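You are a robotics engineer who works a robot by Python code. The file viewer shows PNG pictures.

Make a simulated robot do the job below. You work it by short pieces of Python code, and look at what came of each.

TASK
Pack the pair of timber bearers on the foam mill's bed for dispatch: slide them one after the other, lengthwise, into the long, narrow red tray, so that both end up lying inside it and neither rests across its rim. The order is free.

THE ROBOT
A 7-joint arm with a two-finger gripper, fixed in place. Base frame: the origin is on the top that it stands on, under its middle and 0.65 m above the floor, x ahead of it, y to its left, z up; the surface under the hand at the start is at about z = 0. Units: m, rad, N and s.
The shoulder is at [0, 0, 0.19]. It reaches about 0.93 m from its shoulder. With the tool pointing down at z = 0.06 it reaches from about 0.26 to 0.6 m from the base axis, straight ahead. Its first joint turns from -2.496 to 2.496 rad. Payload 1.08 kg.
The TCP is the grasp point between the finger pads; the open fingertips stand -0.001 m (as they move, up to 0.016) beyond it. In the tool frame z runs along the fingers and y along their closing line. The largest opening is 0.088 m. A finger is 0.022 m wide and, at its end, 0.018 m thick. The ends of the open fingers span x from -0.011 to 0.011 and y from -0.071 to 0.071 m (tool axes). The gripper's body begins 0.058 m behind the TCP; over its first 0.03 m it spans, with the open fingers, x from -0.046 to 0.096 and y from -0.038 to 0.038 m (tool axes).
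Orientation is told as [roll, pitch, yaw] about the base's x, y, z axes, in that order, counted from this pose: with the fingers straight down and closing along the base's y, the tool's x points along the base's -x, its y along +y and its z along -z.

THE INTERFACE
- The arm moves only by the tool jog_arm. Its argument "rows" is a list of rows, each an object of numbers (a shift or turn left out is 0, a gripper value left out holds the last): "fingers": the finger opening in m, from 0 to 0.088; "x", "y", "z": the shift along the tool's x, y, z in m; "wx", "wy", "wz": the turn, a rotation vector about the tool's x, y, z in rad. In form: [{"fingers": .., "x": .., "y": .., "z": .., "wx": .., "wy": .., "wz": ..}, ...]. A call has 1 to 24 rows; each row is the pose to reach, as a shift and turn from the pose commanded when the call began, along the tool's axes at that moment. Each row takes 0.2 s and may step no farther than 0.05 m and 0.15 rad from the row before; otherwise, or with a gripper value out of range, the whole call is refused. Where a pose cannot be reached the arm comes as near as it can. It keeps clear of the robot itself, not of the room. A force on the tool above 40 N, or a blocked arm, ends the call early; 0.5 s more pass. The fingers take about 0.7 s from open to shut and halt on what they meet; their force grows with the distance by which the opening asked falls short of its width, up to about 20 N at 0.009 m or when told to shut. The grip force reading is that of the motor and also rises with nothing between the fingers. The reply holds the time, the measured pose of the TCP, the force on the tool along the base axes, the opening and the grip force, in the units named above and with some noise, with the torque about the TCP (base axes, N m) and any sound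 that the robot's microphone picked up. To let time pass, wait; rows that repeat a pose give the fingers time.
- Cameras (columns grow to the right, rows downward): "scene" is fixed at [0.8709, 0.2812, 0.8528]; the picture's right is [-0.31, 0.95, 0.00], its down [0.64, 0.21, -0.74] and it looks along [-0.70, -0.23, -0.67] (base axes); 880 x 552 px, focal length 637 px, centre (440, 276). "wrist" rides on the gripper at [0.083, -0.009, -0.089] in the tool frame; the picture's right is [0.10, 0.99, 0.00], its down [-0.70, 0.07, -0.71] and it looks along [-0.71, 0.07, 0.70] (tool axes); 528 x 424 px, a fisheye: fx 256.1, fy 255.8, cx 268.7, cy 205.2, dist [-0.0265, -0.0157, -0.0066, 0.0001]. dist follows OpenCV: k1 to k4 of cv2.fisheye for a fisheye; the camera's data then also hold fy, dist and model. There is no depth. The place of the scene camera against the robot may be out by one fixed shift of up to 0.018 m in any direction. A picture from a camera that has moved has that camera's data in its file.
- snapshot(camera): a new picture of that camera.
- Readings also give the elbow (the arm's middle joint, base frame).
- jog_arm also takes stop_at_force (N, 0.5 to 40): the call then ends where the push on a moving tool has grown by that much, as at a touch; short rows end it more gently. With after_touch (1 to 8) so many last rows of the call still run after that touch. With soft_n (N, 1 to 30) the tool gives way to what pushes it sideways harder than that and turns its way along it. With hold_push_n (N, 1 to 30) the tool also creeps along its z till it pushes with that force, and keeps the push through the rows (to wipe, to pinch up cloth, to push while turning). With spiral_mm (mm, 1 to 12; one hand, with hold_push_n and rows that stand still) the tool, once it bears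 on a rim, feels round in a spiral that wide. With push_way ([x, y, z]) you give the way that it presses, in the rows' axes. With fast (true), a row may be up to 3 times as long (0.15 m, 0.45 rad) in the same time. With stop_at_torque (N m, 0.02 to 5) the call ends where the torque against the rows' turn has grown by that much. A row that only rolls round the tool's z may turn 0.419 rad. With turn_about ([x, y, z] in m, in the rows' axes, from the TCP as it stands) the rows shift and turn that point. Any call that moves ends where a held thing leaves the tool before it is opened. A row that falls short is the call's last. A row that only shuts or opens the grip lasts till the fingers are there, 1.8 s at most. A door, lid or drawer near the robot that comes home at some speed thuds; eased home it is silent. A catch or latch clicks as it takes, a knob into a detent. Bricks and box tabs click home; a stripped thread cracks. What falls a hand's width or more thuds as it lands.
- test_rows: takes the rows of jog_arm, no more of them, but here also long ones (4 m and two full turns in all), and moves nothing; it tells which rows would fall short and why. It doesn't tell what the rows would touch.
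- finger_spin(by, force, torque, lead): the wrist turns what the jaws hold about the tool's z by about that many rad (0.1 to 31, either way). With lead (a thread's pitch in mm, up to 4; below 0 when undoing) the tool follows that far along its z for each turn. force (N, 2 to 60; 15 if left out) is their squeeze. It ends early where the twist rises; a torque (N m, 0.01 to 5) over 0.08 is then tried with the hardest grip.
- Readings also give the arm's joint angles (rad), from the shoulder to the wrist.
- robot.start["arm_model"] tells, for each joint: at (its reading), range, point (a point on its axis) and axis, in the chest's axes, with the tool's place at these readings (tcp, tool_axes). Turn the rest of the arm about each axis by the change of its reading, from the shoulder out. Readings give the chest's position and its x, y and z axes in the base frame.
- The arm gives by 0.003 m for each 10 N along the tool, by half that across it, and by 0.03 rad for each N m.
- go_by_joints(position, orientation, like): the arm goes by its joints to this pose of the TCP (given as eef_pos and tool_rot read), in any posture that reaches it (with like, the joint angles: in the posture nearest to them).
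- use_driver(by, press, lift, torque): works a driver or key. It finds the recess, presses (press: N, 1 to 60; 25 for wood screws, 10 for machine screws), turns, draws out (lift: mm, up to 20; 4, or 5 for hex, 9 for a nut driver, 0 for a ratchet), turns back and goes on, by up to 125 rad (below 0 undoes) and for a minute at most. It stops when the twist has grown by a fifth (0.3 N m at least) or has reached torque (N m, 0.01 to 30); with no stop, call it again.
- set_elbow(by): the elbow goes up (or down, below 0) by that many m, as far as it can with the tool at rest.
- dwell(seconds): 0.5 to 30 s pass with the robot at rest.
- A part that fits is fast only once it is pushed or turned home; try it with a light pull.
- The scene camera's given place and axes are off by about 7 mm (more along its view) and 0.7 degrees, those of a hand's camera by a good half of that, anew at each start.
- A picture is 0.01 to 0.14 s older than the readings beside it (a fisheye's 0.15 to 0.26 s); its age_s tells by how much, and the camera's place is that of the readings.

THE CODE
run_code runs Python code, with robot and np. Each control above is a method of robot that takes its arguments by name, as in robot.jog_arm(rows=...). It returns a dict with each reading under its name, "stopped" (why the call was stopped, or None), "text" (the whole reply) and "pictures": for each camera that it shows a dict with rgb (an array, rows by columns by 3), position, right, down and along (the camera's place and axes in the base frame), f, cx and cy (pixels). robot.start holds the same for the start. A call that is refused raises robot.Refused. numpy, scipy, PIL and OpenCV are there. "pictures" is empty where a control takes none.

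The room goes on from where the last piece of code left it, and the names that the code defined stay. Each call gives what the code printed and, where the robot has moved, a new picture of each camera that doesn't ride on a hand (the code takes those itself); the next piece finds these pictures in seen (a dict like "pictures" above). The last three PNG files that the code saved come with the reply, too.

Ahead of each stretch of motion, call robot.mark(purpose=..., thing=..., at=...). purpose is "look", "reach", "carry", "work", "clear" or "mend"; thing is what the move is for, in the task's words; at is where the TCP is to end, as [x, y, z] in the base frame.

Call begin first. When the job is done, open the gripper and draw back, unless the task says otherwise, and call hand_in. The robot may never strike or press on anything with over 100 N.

Request:
begin()

```text
The code runs in /workdir/runs/start0.
time_s: 0.0
eef_pos: [0.0131, -0.3815, 0.289]
tool_rot: [0.0, 0.001, 0.0]
wrist_force: [-0.2, 0.3, -0.1]
ft_torque: [0.03, -0.01, 0.02]
gripper_width: 0.088
grip_force: 0.0
joint angles: [1.484, 0.117, 0.058, 0.414, -0.12, 0.379, -1.473]
elbow: [-0.0006, -0.2247, 0.6022]
chest position: [-0.0006, 0.0, 0.2753]
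chest axes: [[1.0, 0.0004, 0.0], [-0.0004, 1.0, 0.0], [0.0, 0.0, 1.0]]
at 0 s; pictures: scene
```

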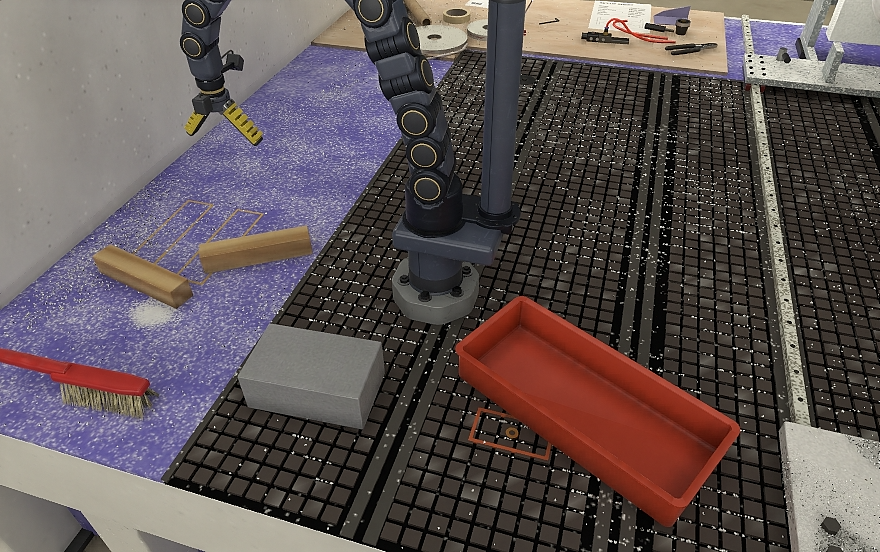

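```python
import numpy as np, cv2
from PIL import Image
print(robot.start.keys())
print(robot.start['arm_model'])
s=robot.snapshot(camera='scene'); w=robot.snapshot(camera='wrist')
S=s['pictures']['scene']; W=w['pictures']['wrist']
for P in (S,W):
    print({k:v for k,v in P.items() if k!='rgb'})
print(w['text'])
Image.fromarray(S['rgb'][170:350,60:340]).resize((1120,720),Image.LANCZOS).save('a.png')
Image.fromarray(S['rgb'][270:550,430:770]).resize((1190,980),Image.LANCZOS).save('b.png')
Image.fromarray(W['rgb']).resize((1056,848),Image.LANCZOS).save('c.png')
```

```text
dict_keys(['stopped', 'text', 'time_s', 'eef_pos', 'tool_rot', 'wrist_force', 'ft_torque', 'gripper_width', 'grip_force', 'joint angles', 'elbow', 'chest position', 'chest axes', 'pictures', 'arm_model'])
{'at': [1.48388, 0.11694, 0.05794, 0.41434, -0.12025, 0.37786, -1.47306], 'range': [[-2.46091, 2.46091], [-0.41888, 0.64577], [-0.62832, 0.62832], [-0.29671, 0.64577], [-2.86234, 2.86234], [-0.68068, 0.68068], [-3.00197, 3.00197]], 'point': [[0.0, 0.0, -0.085], [0.0017, -0.0195, 0.1102], [0.0018, -0.0581, 0.2154], [-0.0026, -0.2247, 0.3276], [0.0023, -0.2753, 0.3038], [0.0129, -0.3825, 0.1883], [0.0129, -0.3826, 0.1283]], 'axis': [[0.0, 0.0, -1.0], [2.9887, 0.2606, 0.0], [0.1631, -1.871, -0.6877], [3.9719, 0.1865, 0.4347], [0.0887, -0.9017, -0.4231], [2.9856, 0.2935, 0.0002], [0.0001, -0.0003, -1.0]], 'slides': [False, False, False, False, False, False, False], 'tcp': [0.0129, -0.3826, 0.0134], 'tool_axes': [[-1.0, -0.0003, -0.0001], [-0.0003, 1.0, -0.0003], [0.0001, -0.0003, -1.0]]}
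{'position': array([0.8709, 0.2812, 0.8528]), 'right': array([-0.3053,  0.9523,  0.    ]), 'down': array([ 0.6415,  0.2056, -0.739 ]), 'along': array([-0.7038, -0.2256, -0.6737]), 'f': 637.0, 'cx': 440.0, 'cy': 276.0, 'age_s': 0.017}
{'position': array([-0.0701, -0.3918,  0.3761]), 'right': array([-1.030e-01,  9.947e-01, -1.000e-04]), 'down': array([0.7007, 0.0725, 0.7098]), 'along': array([ 0.706 ,  0.073 , -0.7044]), 'f': 256.1, 'cx': 268.7, 'cy': 205.2, 'fy': 255.8, 'dist': array([-0.0265, -0.0157, -0.0066,  0.0001]), 'model': 'fisheye', 'age_s': 0.249}
taken
at 0 s; pictures: a.png, b.png, c.png
```

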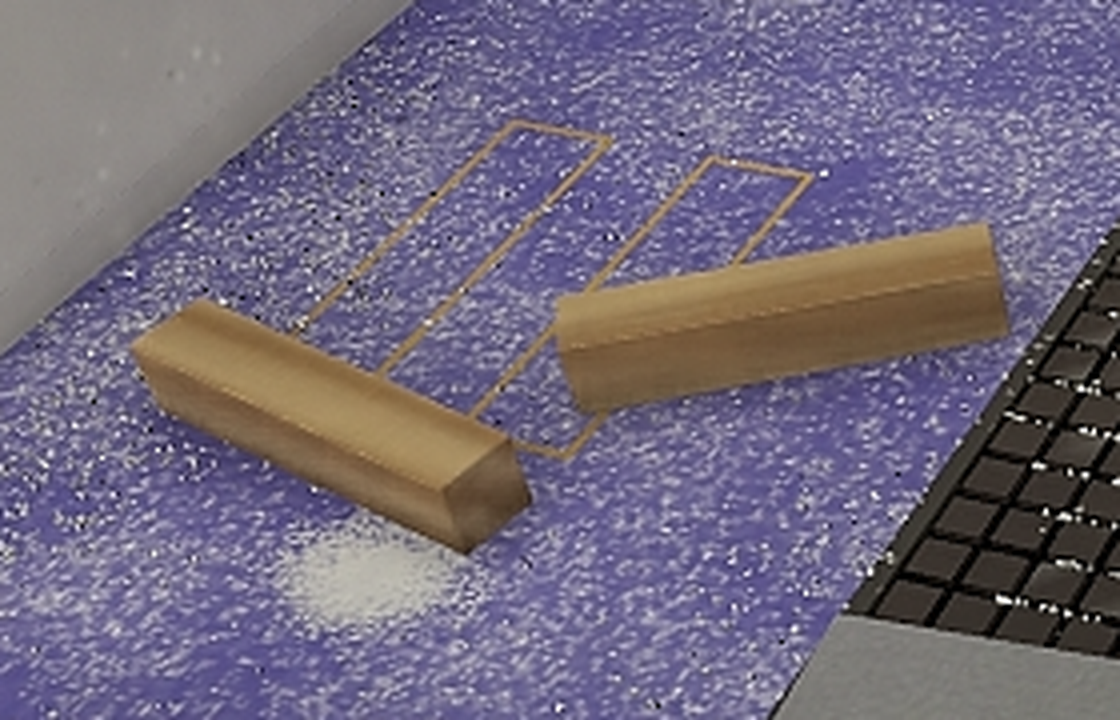

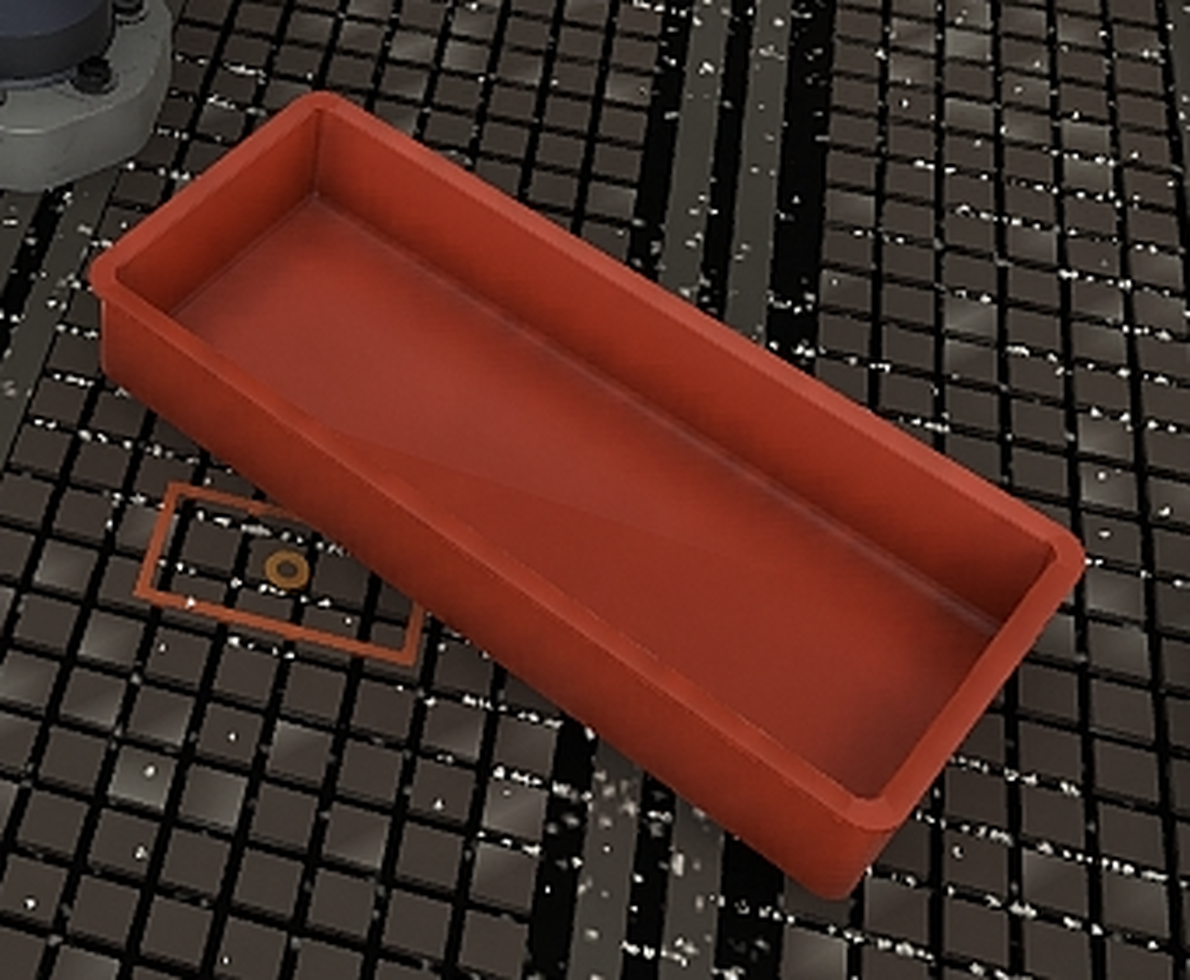

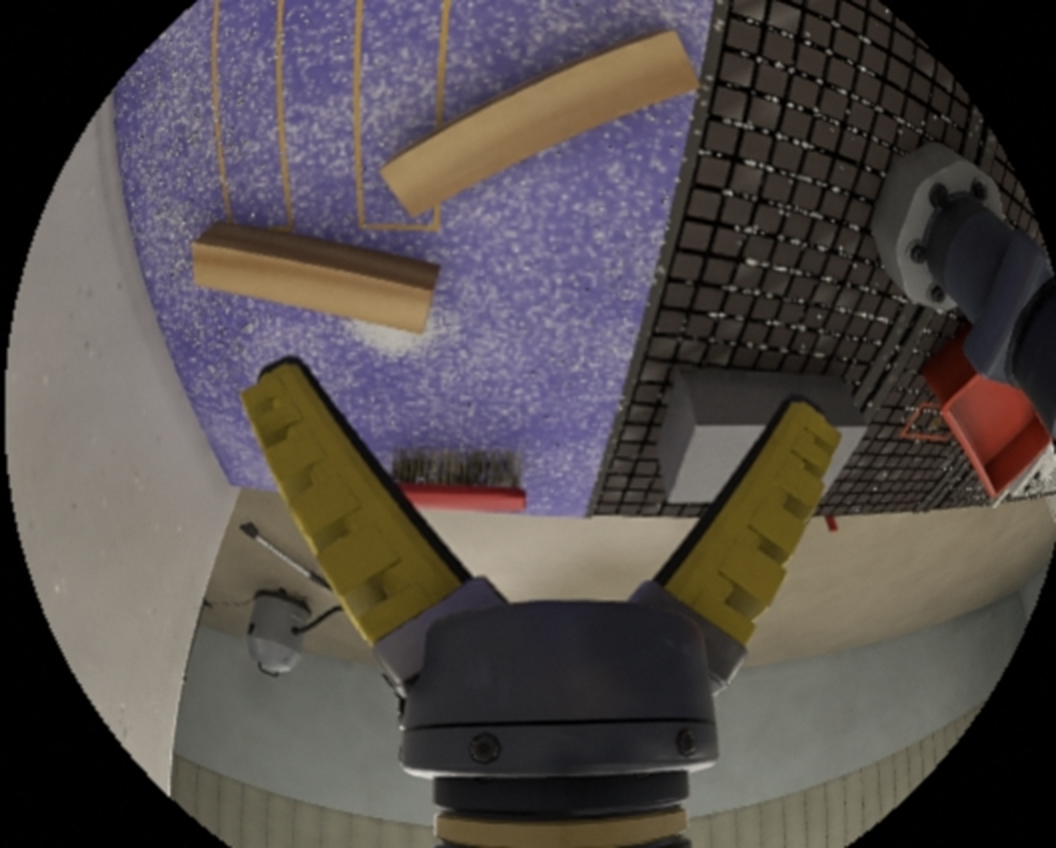

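```python
def ray(P,u,v):
    if P.get('model')=='fisheye':
        K=np.array([[P['f'],0,P['cx']],[0,P['fy'],P['cy']],[0,0,1.]])
        x,y=cv2.fisheye.undistortPoints(np.array([[[u,v]]],float),K,np.array(P['dist']).reshape(4,1))[0,0]
    else:
        x=(u-P['cx'])/P['f']; y=(v-P['cy'])/P['f']
    d=x*np.array(P['right'])+y*np.array(P['down'])+np.array(P['along'])
    return np.array(P['position']),d/np.linalg.norm(d)
def onz(P,u,v,z):
    o,d=ray(P,u,v); return o+d*(z-o[2])/d[2]
def proj(P,X):
    X=np.atleast_2d(X)-P['position']
    c=np.stack([X@P['right'],X@P['down'],X@P['along']],1)
    if P.get('model')=='fisheye':
        r=np.hypot(c[:,0],c[:,1]); th=np.arctan2(r,c[:,2]); k=P['dist']
        td=th*(1+k[0]*th**2+k[1]*th**4+k[2]*th**6+k[3]*th**8)
        return np.stack([P['cx']+P['f']*td*c[:,0]/r,P['cy']+P['fy']*td*c[:,1]/r],1)
    return np.stack([P['cx']+P['f']*c[:,0]/c[:,2],P['cy']+P['f']*c[:,1]/c[:,2]],1)
def tri(*rs):
    A=np.zeros((3,3));b=np.zeros(3)
    for o,d in rs:
        M=np.eye(3)-np.outer(d,d);A+=M;b+=M@o
    X=np.linalg.solve(A,b)
    return X,[np.linalg.norm(np.cross(X-o,d)) for o,d in rs]
np.set_printoptions(precision=4,suppress=True)
sa=lambda u,v:(60+(u+.5)/4-.5,170+(v+.5)/4-.5)
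sb=lambda u,v:(430+(u+.5)/3.5-.5,270+(v+.5)/3.5-.5)
wc=lambda u,v:((u+.5)/2-.5,(v+.5)/2-.5)
print('A top')
for s_,w_ in [((131,346),(196,285)),((199,298),(193,245)),((508,434),(434,291)),((443,487),(422,333))]:
    print(tri(ray(S,*sa(*s_)),ray(W,*wc(*w_))), onz(S,*sa(*s_),0.035))
print('A bottom',onz(S,*sa(468,554),0),onz(S,*sa(533,502),0),onz(S,*sa(160,408),0))
print(tri(ray(S,*sa(533,502)),ray(W,*wc(440,266))))
print('B top')
for s_,w_ in [((555,298),(380,171)),((560,349),(411,216)),((988,223),(675,30)),((999,270),(699,88))]:
    print(tri(ray(S,*sa(*s_)),ray(W,*wc(*w_))), onz(S,*sa(*s_),0.035))
print('B bottom',onz(S,*sa(580,413),0),onz(S,*sa(1009,333),0))
print('marks',tri(ray(S,*sa(567,456)),ray(W,*wc(437,229))))
print('tray')
for z in (0.05,0.06,0.07):
    print(z,[onz(S,*sb(*p),z) for p in [(115,272),(322,108),(1055,548),(872,803)]])
print('floor',[onz(S,*sb(*p),0.004) for p in [(316,193),(838,900),(105,372)]])
```

```text
A top
(array([ 0.153 , -0.6905,  0.0163]), [np.float64(0.003460520975958457), np.float64(0.0034605209759584585)]) [ 0.1705 -0.6636  0.035 ]
(array([ 0.1103, -0.6831,  0.0154]), [np.float64(0.002633165349936492), np.float64(0.0026331653499364785)]) [ 0.1292 -0.6566  0.035 ]
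(array([ 0.1575, -0.4569,  0.0216]), [np.float64(0.003349702544022616), np.float64(0.0033497025440225817)]) [ 0.1691 -0.449   0.035 ]
(array([ 0.1996, -0.4664,  0.0225]), [np.float64(0.0010765182511254178), np.float64(0.0010765182511253669)]) [ 0.2097 -0.4564  0.035 ]
A bottom [ 0.2169 -0.4493  0.    ] [ 0.1772 -0.4405  0.    ] [ 0.1757 -0.6574  0.    ]
(array([ 0.158 , -0.4578, -0.0233]), [np.float64(0.0020318491540943662), np.float64(0.0020318491540942483)])
B top
(array([ 0.055 , -0.4999,  0.0152]), [np.float64(0.0037217076838794703), np.float64(0.003721707683879604)]) [ 0.0745 -0.4857  0.035 ]
(array([ 0.0912, -0.4744,  0.0172]), [np.float64(0.00220642395490074), np.float64(0.0022064239549008215)]) [ 0.1079 -0.4608  0.035 ]
(array([-0.0708, -0.3096,  0.0218]), [np.float64(0.00934799740569758), np.float64(0.009347997405697677)]) [-0.0478 -0.3057  0.035 ]
(array([-0.0325, -0.2852,  0.0242]), [np.float64(0.007865201713272183), np.float64(0.007865201713272072)]) [-0.0142 -0.2827  0.035 ]
B bottom [ 0.1147 -0.455   0.    ] [-0.0067 -0.2786 -0.    ]
marks (array([ 0.1222, -0.4616, -0.0252]), [np.float64(0.0027971927128424075), np.float64(0.002797192712842427)])
tray
0.05 [array([0.1888, 0.1019, 0.05  ]), array([0.0497, 0.1718, 0.05  ]), array([0.2157, 0.5255, 0.05  ]), array([0.3599, 0.4563, 0.05  ])]
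0.06 [array([0.1973, 0.1042, 0.06  ]), array([0.0599, 0.1732, 0.06  ]), array([0.2239, 0.5224, 0.06  ]), array([0.3662, 0.4541, 0.06  ])]
0.07 [array([0.2058, 0.1064, 0.07  ]), array([0.0701, 0.1746, 0.07  ]), array([0.2321, 0.5194, 0.07  ]), array([0.3726, 0.4519, 0.07  ])]
floor [array([0.0655, 0.1762, 0.004 ]), array([0.3772, 0.4552, 0.004 ]), array([0.2124, 0.1049, 0.004 ])]
at 0 s; pictures: none, as the robot has not moved
```

```python
def avg(cam,n=6):
    Ps=[robot.snapshot(camera=cam)['pictures'][cam] for _ in range(n)]
    P=dict(Ps[-1]); P['rgb']=np.mean([p['rgb'].astype(float) for p in Ps],0).round().astype(np.uint8)
    for k in ('position','right','down','along'): P[k]=np.mean([p[k] for p in Ps],0)
    return P
S0=avg('scene');W0=avg('wrist')
def crop(P,x0,y0,x1,y1,k,name,pts=None,lines=None,gam=1.0):
    im=np.array(Image.fromarray(P['rgb'][y0:y1,x0:x1]).resize((int((x1-x0)*k),int((y1-y0)*k)),Image.BICUBIC))
    im=(255*(im/255.)**gam).astype(np.uint8)
    f=lambda p:(int(round((p[0]-x0+.5)*k-.5)),int(round((p[1]-y0+.5)*k-.5)))
    if pts is not None:
        for p in proj(P,np.array(pts)): cv2.circle(im,f(p),3,(0,255,0),-1)
    if lines is not None:
        for L in lines:
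            L=np.array(L); Q=np.concatenate([np.linspace(L[i],L[i+1],12) for i in range(len(L)-1)])
            q=proj(P,Q)
            for i in range(len(q)-1): cv2.line(im,f(q[i]),f(q[i+1]),(0,255,255),1)
    Image.fromarray(im).save(name)
t=np.array(robot.start['eef_pos'])
th=np.linspace(0,2*np.pi,40)
crop(S0,160,30,290,160,8,'a.png',pts=[t,t+[0,.044,0],t-[0,.044,0],t+[0,.071,0],t-[0,.071,0],t+[0,0,.058],t+[0,0,.115],t+[0,0,.175],W0['position']])
crop(S0,370,200,520,340,7,'b.png',pts=[[0,0,0],[0,0,.19]],lines=[np.stack([.08*np.cos(th),.08*np.sin(th),0*th],1)],gam=.7)
crop(W0,300,0,528,280,4,'c.png',pts=[[0,0,0]],lines=[np.stack([.08*np.cos(th),.08*np.sin(th),0*th],1)],gam=.7)
```

```text
at 0 s; pictures: a.png, b.png, c.png
```

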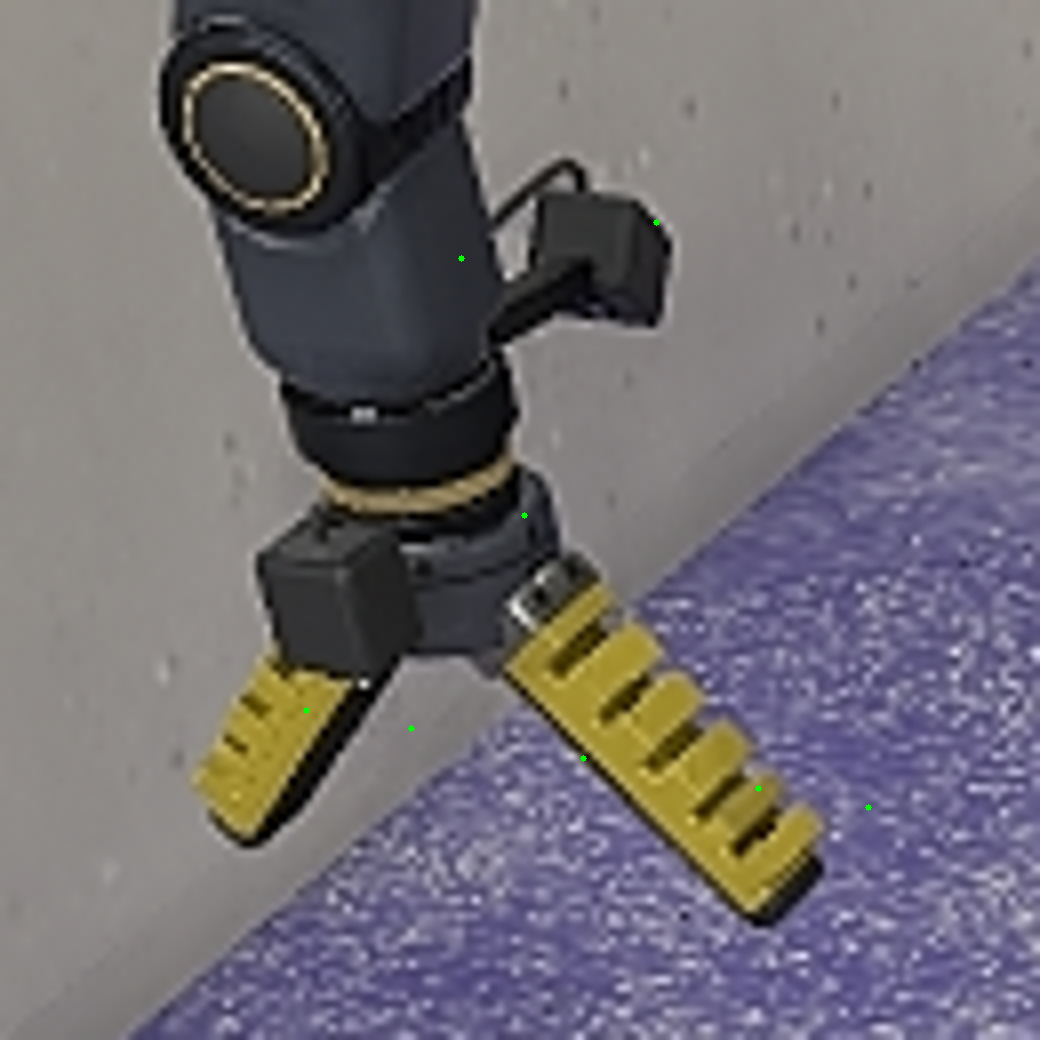

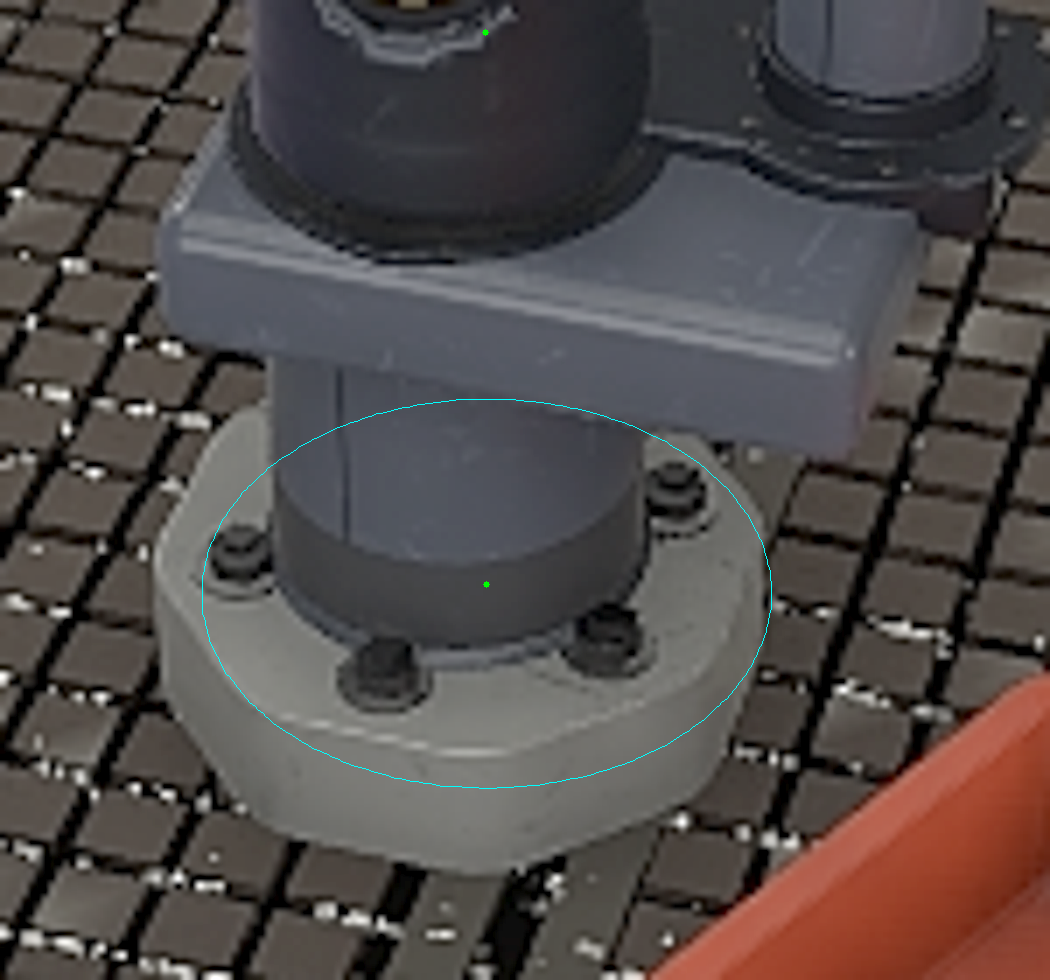

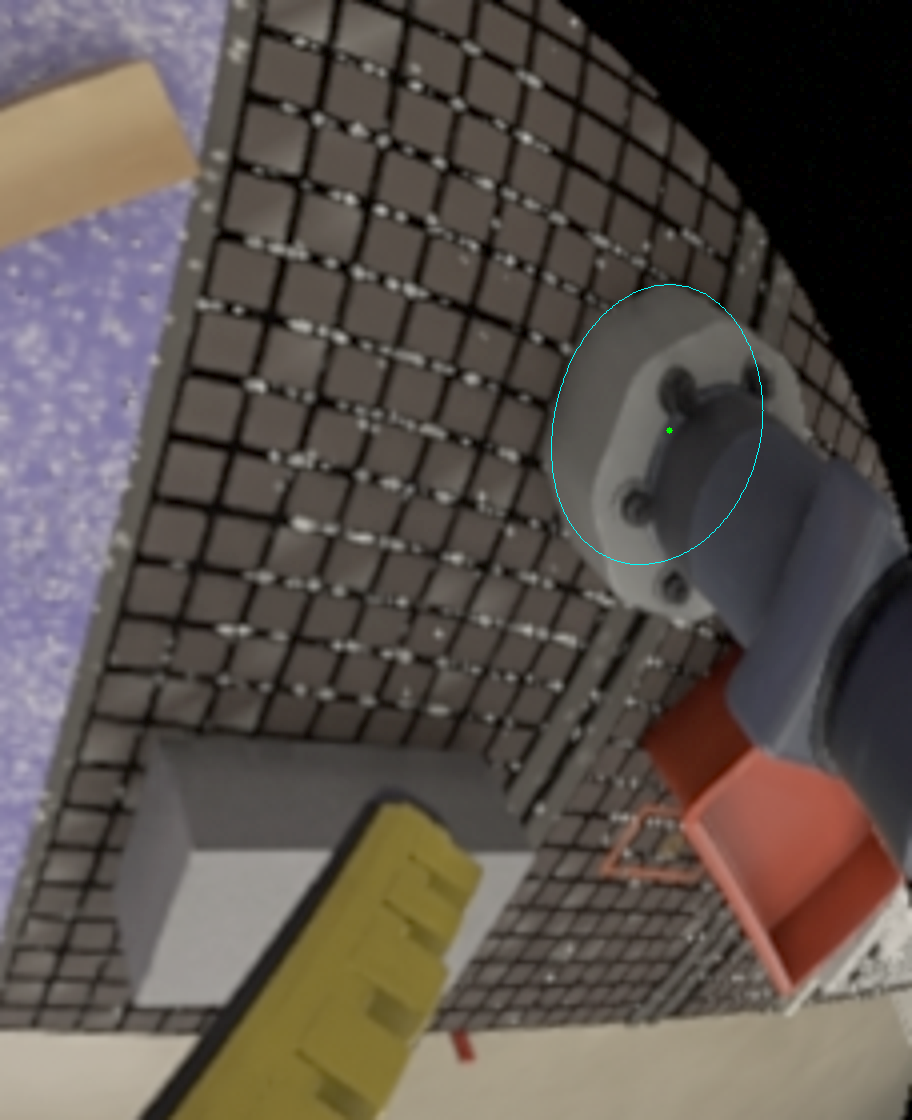

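```python
crop(W0,80,0,370,190,4.5,'a.png')
crop(S0,80,185,330,325,5.5,'b.png')
crop(S0,150,300,570,510,3,'c.png',gam=.8)
```

```text
at 0 s; pictures: a.png, b.png, c.png
```

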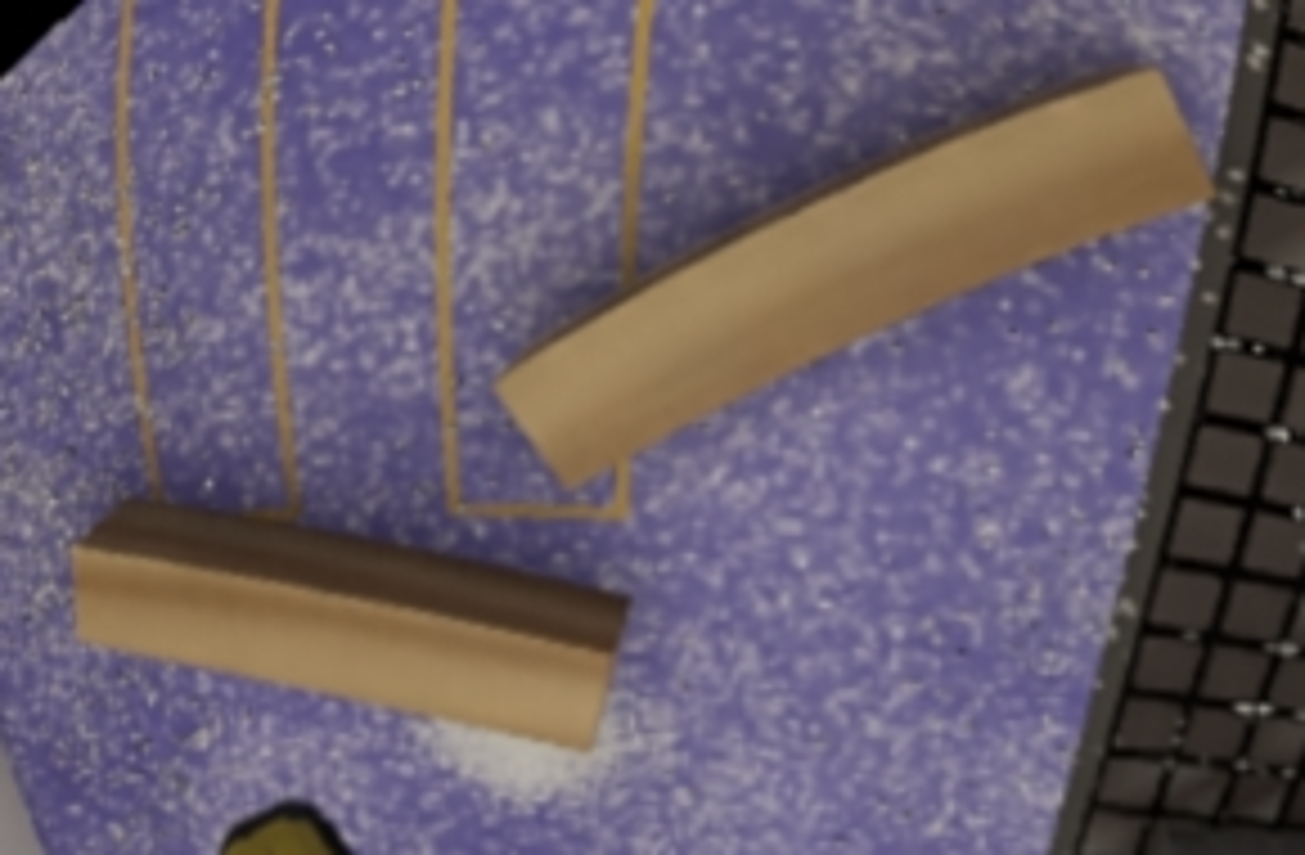

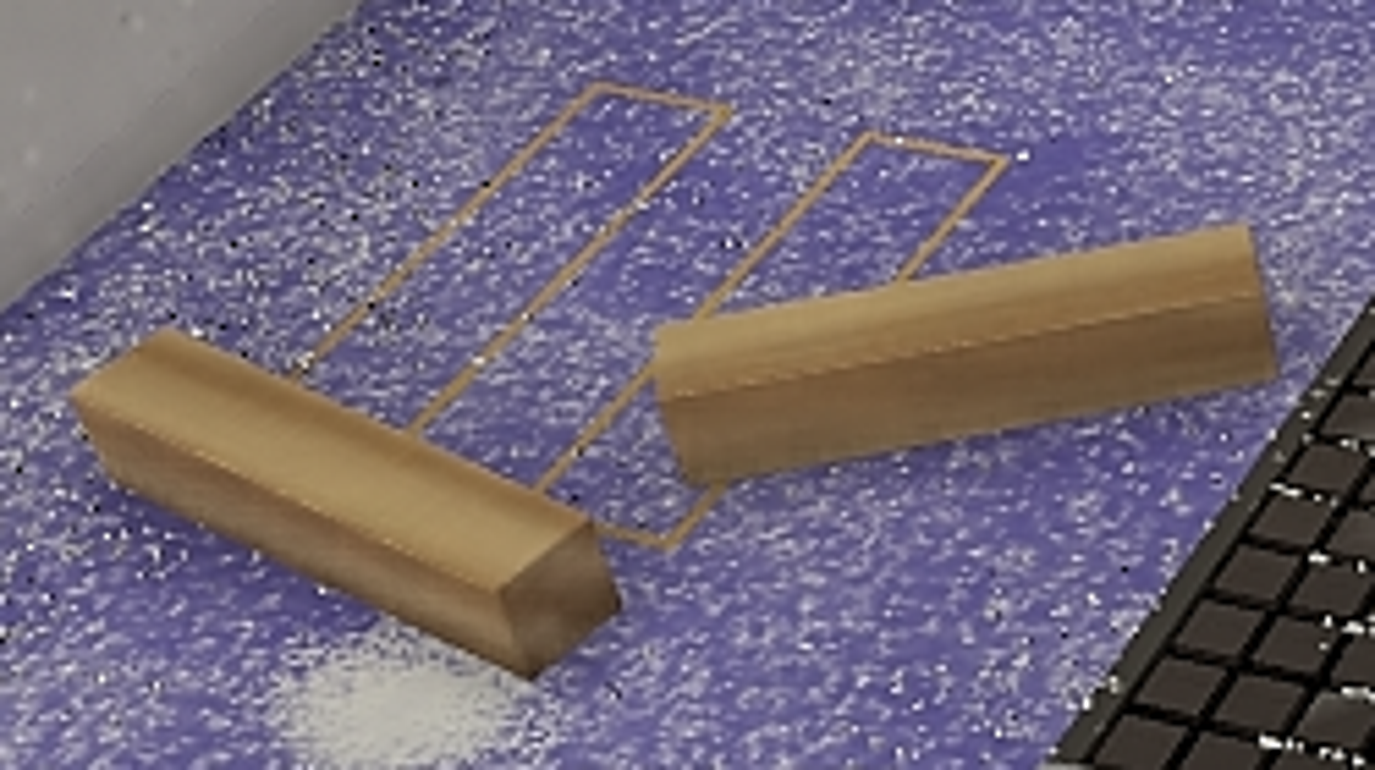

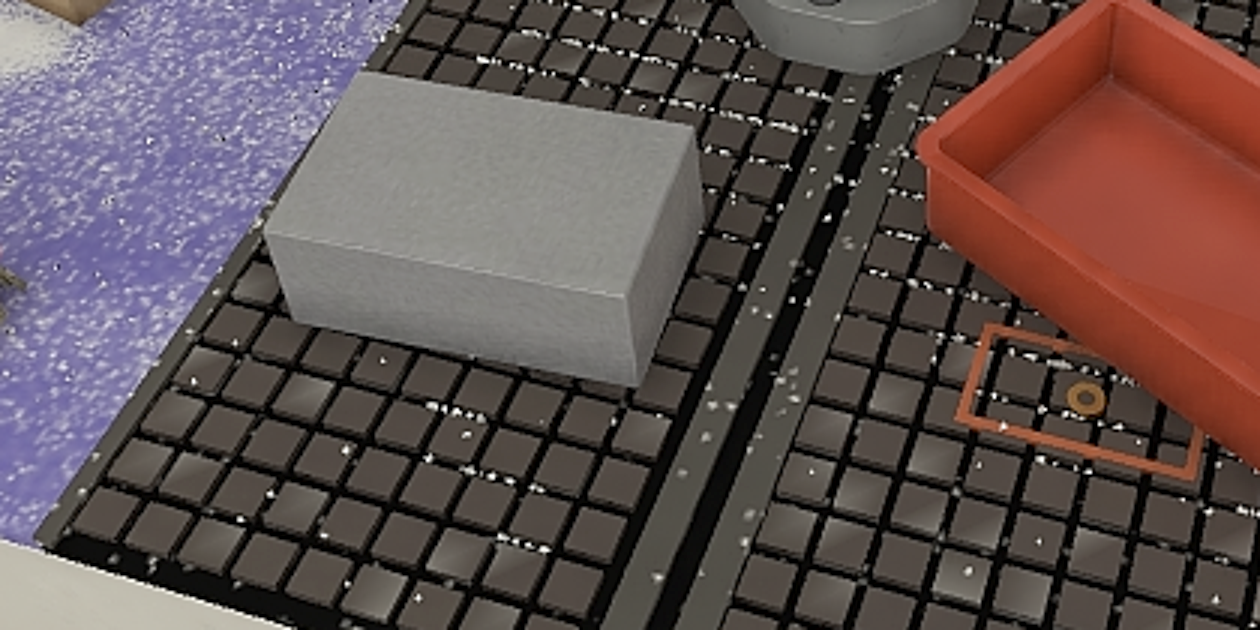

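```python
from scipy.spatial.transform import Rotation as Rot
from scipy.optimize import least_squares
un=lambda x0,y0,k:(lambda u,v:np.array([x0+(u+.5)/k-.5,y0+(v+.5)/k-.5]))
def corr(P,c):
    # c: shift and turn in the camera's own axes
    M=np.stack([P['right'],P['down'],P['along']],1)
    Q=dict(P); Q['position']=P['position']+M@c[:3]
    M2=M@Rot.from_rotvec(c[3:6]).as_matrix()
    Q['right'],Q['down'],Q['along']=M2.T
    return Q
def bx(c,yaw,a,b,z):
    return np.array([c[0]+a*np.cos(yaw)-b*np.sin(yaw),c[1]+a*np.sin(yaw)+b*np.cos(yaw),z])
wa=un(80,0,4.5); sB=un(80,185,5.5); sC=un(150,300,3); wC=un(300,0,4); sG=un(160,30,8); sBase=un(370,200,7); sT=un(430,270,3.5); w2=un(0,0,2)
init=dict(cs=np.zeros(6),cw=np.zeros(6),A=[.14,-.56,1.37],B=[.01,-.39,2.16],dimA=[.22,.04,.04],dimB=[.22,.04,.04],m1=[.11,-.46],m2=[.25,.14],m3=[.3,.14],
  G=[.3,-.15,0,.13,.2,.08],T=[.19,.3,1.1],dimT=[.38,.15,.07],tip=[.06,0.0],fl=[.004],bolt=[.06,.04,0.0])
cA=lambda sa_,sb_,top:(lambda p:bx(p['A'],p['A'][2],sa_*p['dimA'][0]/2,sb_*p['dimA'][1]/2,top*p['dimA'][2]))
cB=lambda sa_,sb_,top:(lambda p:bx(p['B'],p['B'][2],sa_*p['dimB'][0]/2,sb_*p['dimB'][1]/2,top*p['dimB'][2]))
cG=lambda sa_,sb_,top:(lambda p:bx(p['G'],p['G'][2],sa_*p['G'][3]/2,sb_*p['G'][4]/2,top*p['G'][5]))
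cT=lambda sa_,sb_,top:(lambda p:bx(p['T'],p['T'][2],sa_*p['dimT'][0]/2,sb_*p['dimT'][1]/2,p['dimT'][2] if top else p['fl'][0]))
mk=lambda n:(lambda p:np.array([*p[n],0]))
cams={'S0':(S0,'cs'),'W0':(W0,'cw')}
t0=np.array([0.0129,-0.3820,0.2888])
obs=[('S0',cA(-1,-1,1),sB(68,396),.6),('S0',cA(-1,1,1),sB(165,326),.6),('S0',cA(1,1,1),sB(591,517),.6),('S0',cA(1,-1,1),sB(498,594),.6),
('S0',cA(1,-1,0),sB(532,681),.6),('S0',cA(1,1,0),sB(623,606),.6),('S0',cA(-1,-1,0),sB(110,478),.8),
('W0',cA(-1,1,1),wa(73,546),.6),('W0',cA(-1,-1,1),wa(77,637),.6),('W0',cA(1,-1,1),wa(590,752),.6),('W0',cA(1,1,1),wa(615,655),.6),('W0',cA(1,1,0),wa(631,597),.6),('W0',cA(-1,1,0),wa(127,498),.6),
('S0',cB(-1,1,1),sB(655,327),.6),('S0',cB(-1,-1,1),sB(660,399),.6),('S0',cB(-1,-1,0),sB(690,487),.6),('S0',cB(1,1,1),sB(1249,223),.6),('S0',cB(1,-1,1),sB(1263,290),.6),('S0',cB(1,-1,0),sB(1280,376),.6),
('W0',cB(-1,1,1),wa(494,384),.6),('W0',cB(-1,-1,1),wa(569,491),.6),('W0',cB(1,1,1),wa(1156,66),.6),('W0',cB(1,-1,1),wa(1218,195),.6),
('S0',mk('m1'),sB(669,544),.5),('W0',mk('m1'),wa(621,515),.5),
('S0',mk('m2'),sC(988,328),.5),('W0',mk('m2'),wC(644,809),.8),('S0',mk('m3'),sC(961,417),.5),('W0',mk('m3'),wC(607,873),.8),
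('S0',cG(-1,-1,1),sC(360,71),.6),('S0',cG(-1,1,1),sC(695,126),.6),('S0',cG(1,1,1),sC(625,295),.6),('S0',cG(1,-1,1),sC(263,229),.6),('S0',cG(1,-1,0),sC(293,320),.6),('S0',cG(1,1,0),sC(637,387),.6),('S0',cG(-1,1,0),sC(705,216),.8),
('W0',cG(-1,-1,1),wC(192,851),.6),('W0',cG(-1,1,1),wC(535,853),.8),('W0',cG(1,-1,1),wC(135,1005),.6),('W0',cG(-1,-1,0),wC(152,735),.8),
('S0',cT(-1,-1,1),sT(113,272),1),('S0',cT(-1,1,1),sT(322,106),1),('S0',cT(1,1,1),sT(1058,548),1),('S0',cT(1,-1,1),sT(872,808),1.5),('S0',cT(-1,1,0),sT(316,193),1),
('S0',lambda p:t0+[0,p['tip'][0],p['tip'][1]],sG(785,895),1.5),('S0',lambda p:t0+[0,-p['tip'][0],p['tip'][1]],sG(272,818),1.5),
('W0',lambda p:t0+[0,p['tip'][0],p['tip'][1]],w2(797,400),3),('W0',lambda p:t0+[0,-p['tip'][0],p['tip'][1]],w2(297,362),3),
]
obs=obs[:-2]
def extra(p):
    Sc=corr(S0,p['cs'])
    r=[(proj(Sc,[0,0,.06])[0,0]-sBase(459,500)[0])/.5, (p['tip'][1]-0.001)/.003,(p['fl'][0]-.004)/.002]
    r+=list((p['dimA']-p['dimB'])/.003)
    return r
def solve(init,obs,extra):
    keys=list(init); sz=[len(init[k]) for k in keys]; off=np.cumsum([0]+sz)
    unp=lambda x:{k:x[off[i]:off[i+1]] for i,k in enumerate(keys)}
    def res(x):
        p=unp(x); C={n:corr(P,p[c]) for n,(P,c) in cams.items()}
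        r=[(proj(C[n],f(p))[0]-uv)/s for n,f,uv,s in obs]
        r+=[p['cs'][:3]/.012,p['cs'][3:]/.009,p['cw'][:3]/.003,p['cw'][3:]/.005,np.array(extra(p))]
        return np.concatenate(r)
    R=least_squares(res,np.concatenate([np.array(init[k],float) for k in keys]),loss='soft_l1',f_scale=2,x_scale=.01)
    sd=np.sqrt(np.diag(np.linalg.pinv(R.jac.T@R.jac)))
    return unp(R.x),unp(sd),R.fun
init.pop('bolt')
p,sd,r=solve(init,obs,extra)
for k in p: print(k,p[k],sd[k])
print(np.round(r,1))
```

```text
cs [ 0.004  -0.0063  0.0071  0.0106  0.0027  0.0122] [0.0051 0.0054 0.0057 0.0043 0.0041 0.0036]
cw [-0.0003  0.     -0.0004  0.0029  0.0003 -0.0008] [0.0018 0.0022 0.0022 0.004  0.0035 0.0035]
A [ 0.139  -0.5635  1.3557] [0.0027 0.0023 0.0053]
B [ 0.0003 -0.3872  2.1583] [0.0026 0.0017 0.0056]
dimA [0.2183 0.043  0.0418] [0.0013 0.0007 0.0008]
dimB [0.2178 0.0437 0.0424] [0.0012 0.0008 0.0009]
m1 [ 0.1072 -0.4561] [0.0027 0.002 ]
m2 [0.2419 0.1506] [0.004  0.0018]
m3 [0.3008 0.1516] [0.0041 0.0019]
G [ 0.2811 -0.1191  0.0745  0.118   0.1974  0.0779] [0.0032 0.0016 0.0059 0.001  0.0012 0.001 ]
T [0.1984 0.3127 1.1044] [0.0053 0.0022 0.0067]
dimT [0.3883 0.1581 0.0685] [0.0026 0.0022 0.0036]
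tip [0.0644 0.0004] [0.0021 0.0022]
fl [0.004] [0.002]
[-0.  -1.   0.3  0.4  0.3  0.6 -0.3 -0.3 -0.1 -0.1  0.3  0.1 -0.1  0.3
 -0.  -0.   0.8  0.8  0.3 -0.4 -0.8  0.1  0.3  0.1 -0.8 -0.4  0.8 -0.
 -0.2  0.2 -0.3  0.2 -0.3 -0.2  0.2  0.  -0.1  0.4 -0.5  0.3  0.3 -0.3
  0.5 -0.  -0.4 -0.2 -0.2 -0.6  0.3  0.2 -0.1 -0.2  0.5  0.8  0.2 -0.
 -0.8 -0.3 -1.  -1.  -0.8 -0.2  0.1  0.6  0.1 -0.   0.8  0.3  1.   0.1
 -0.8  0.7 -0.3 -0.6  0.2  0.3 -0.5 -0.4  1.6 -0.   0.   0.6  0.5 -0.5
  0.2  0.4 -0.2 -0.7 -0.6 -0.1  0.2  0.1  0.3 -0.4  0.3 -0.5  0.6  1.2
  0.3  1.4 -0.1  0.  -0.1  0.6  0.1 -0.2 -0.2 -0.2  0.   0.2 -0.2 -0.2]
at 0 s; pictures: none, as the robot has not moved
```

```python
Wc=corr(W0,p['cw']); Sc=corr(S0,p['cs'])
def onx(P,uv,x):
    o,d=ray(P,*uv); return o+d*(x-o[0])/d[0]
for uv in [(297,362),(470,580),(243,392),(372,645),(790,402),(655,582),(840,435),(748,645)]:
    print(uv,onx(Wc,w2(*uv),t0[0]-.011)-t0)
R0=np.diag([-1.,1,-1])
def Rt(yaw,roll=0,pitch=0): return Rot.from_euler('xyz',[roll,pitch,yaw]).as_matrix()@R0
cmd={'p':t0.copy(),'R':Rt(0)}
def rows_of(poses):
    out=[]
    for P_,R_,f in poses:
        d=cmd['R'].T@(np.array(P_)-cmd['p']); w=Rot.from_matrix(cmd['R'].T@R_).as_rotvec()
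        row=dict(x=d[0],y=d[1],z=d[2],wx=w[0],wy=w[1],wz=w[2])
        if f is not None: row['fingers']=f
        out.append({k:float(v) for k,v in row.items()})
    return out
yB=p['B'][2]-np.pi; yA=p['A'][2]-np.pi; yT=p['T'][2]
T=p['T']
print(robot.test_rows(rows=rows_of([([0,-.387,.12],Rt(yB),None),([0,-.387,.022],Rt(yB),None),([0,-.387,.17],Rt(yB),None),([.3,-.27,.17],Rt(-.3),None),([.4,0,.17],Rt(.3),None),(bx(T,yT,0,.027,.15),Rt(yT),None),(bx(T,yT,.07,.027,.026),Rt(yT),None),(bx(T,yT,-.07,-.027,.026),Rt(yT),None),(bx(T,yT,-.07,-.027,.15),Rt(yT),None)]))['text'])
print(robot.test_rows(rows=rows_of([([.139,-.5635,.15],Rt(yA),None),([.139,-.5635,.1],Rt(yA),None),([.139,-.5635,.022],Rt(yA),None)]))['text'])
crop(W0,100,160,440,380,3.5,'a.png',gam=.7)
```

```text
(297, 362) [-0.011  -0.0573  0.0052]
(470, 580) [-0.011  -0.0131  0.053 ]
(243, 392) [-0.011 -0.067  0.016]
(372, 645) [-0.011  -0.0267  0.0655]
(790, 402) [-0.011   0.0593  0.0056]
(655, 582) [-0.011   0.0164  0.0522]
(840, 435) [-0.011   0.0709  0.0157]
(748, 645) [-0.011   0.0312  0.0646]
every row is in reach
every row is in reach
at 0 s; pictures: scene, a.png
```

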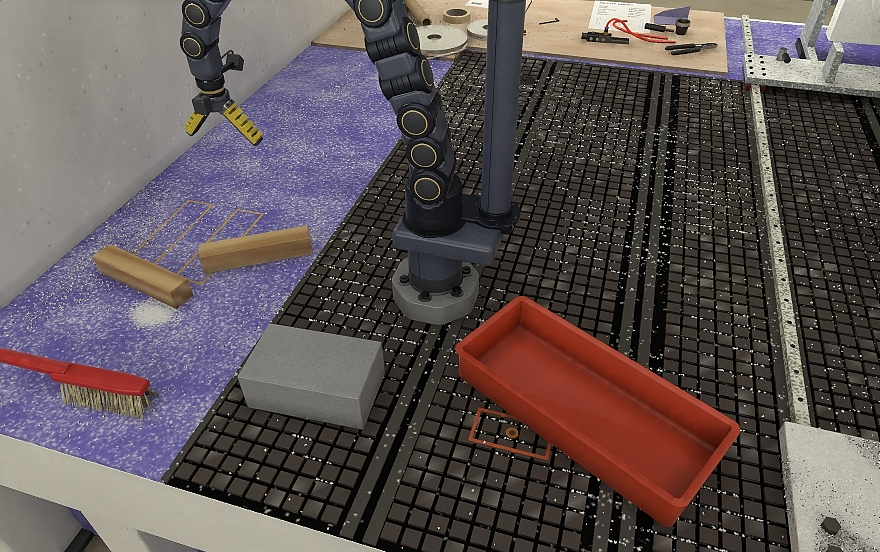

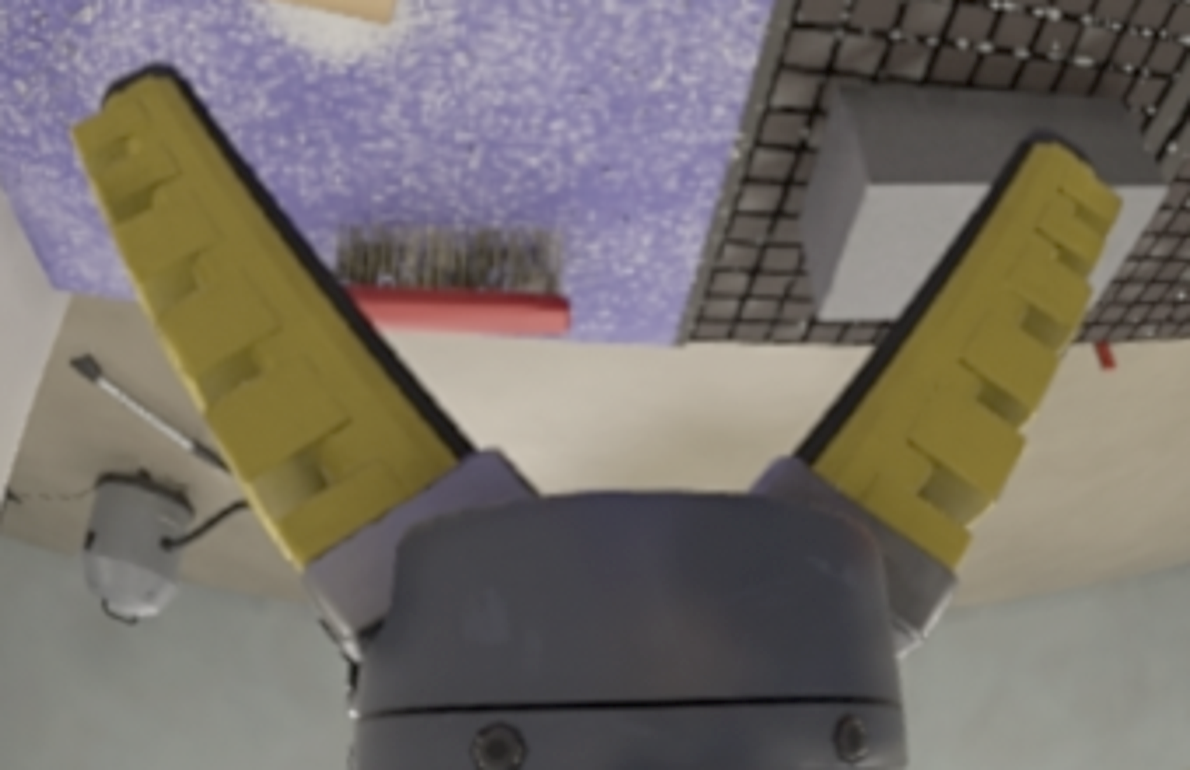

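```python
def ease(n):
    s=np.arange(1,n+1)/n
    return 0.35*s+0.65*(3*s**2-2*s**3)
def go(poses,**kw):
    r=robot.jog_arm(rows=rows_of(poses),**kw)
    if r['stopped'] is None:
        cmd['p']=np.array(poses[-1][0],float); cmd['R']=poses[-1][1]
    else:
        cmd['p']=np.array(r['eef_pos']); e=r['tool_rot']; cmd['R']=Rt(e[2],e[0],e[1])
    print(r['text']); return r
def line(P1,R1,n,f0=None,f1=None):
    P0=cmd['p'];Rr=Rot.from_matrix(cmd['R'].T@R1).as_rotvec()
    return [(P0+s*(np.array(P1)-P0),cmd['R']@Rot.from_rotvec(s*Rr).as_matrix(),None if f1 is None else (f1 if f0 is None else f0+s*(f1-f0))) for s in ease(n)]
tgt=[float(p['B'][0]),float(p['B'][1]),0.10]
robot.mark(purpose='reach',thing='first timber bearer',at=[tgt[0],tgt[1],0.028])
r=go(line(tgt,Rt(yB),10,None,0.072))
W1=avg('wrist');S1=avg('scene')
def boxl(c,yaw,d,z0=0):
    L=[[bx(c,yaw,a*d[0]/2,b*d[1]/2,z) for a,b in [(-1,-1),(-1,1),(1,1),(1,-1),(-1,-1)]] for z in (z0,z0+d[2])]
    return L
crop(corr(W1,p['cw']),0,0,528,424,2.5,'a.png',lines=boxl(p['B'],p['B'][2],p['dimB'])+boxl(p['A'],p['A'][2],p['dimA']))
crop(corr(S1,p['cs']),150,110,330,290,6,'b.png',pts=[r['eef_pos']])
```

```text
time_s: 2.5
eef_pos: [-0.0012, -0.3866, 0.1005]
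tool_rot: [0.003, 0.002, -0.983]
wrist_force: [0.4, 0.2, -0.1]
ft_torque: [0.04, -0.01, -0.02]
gripper_width: 0.0732
grip_force: 2.4
joint angles: [1.606, 0.251, -0.058, 0.476, 0.18, 0.164, -0.705]
elbow: [0.0096, -0.3095, 0.4792]
joints allow a turn about the tool's z of: [4.189, -2.967]
chest position: [-0.0006, 0.0, 0.2753]
chest axes: [[1.0, 0.0, 0.0], [0.0, 1.0, 0.0], [0.0, 0.0, 1.0]]
at 3 s; pictures: scene, a.png, b.png
```

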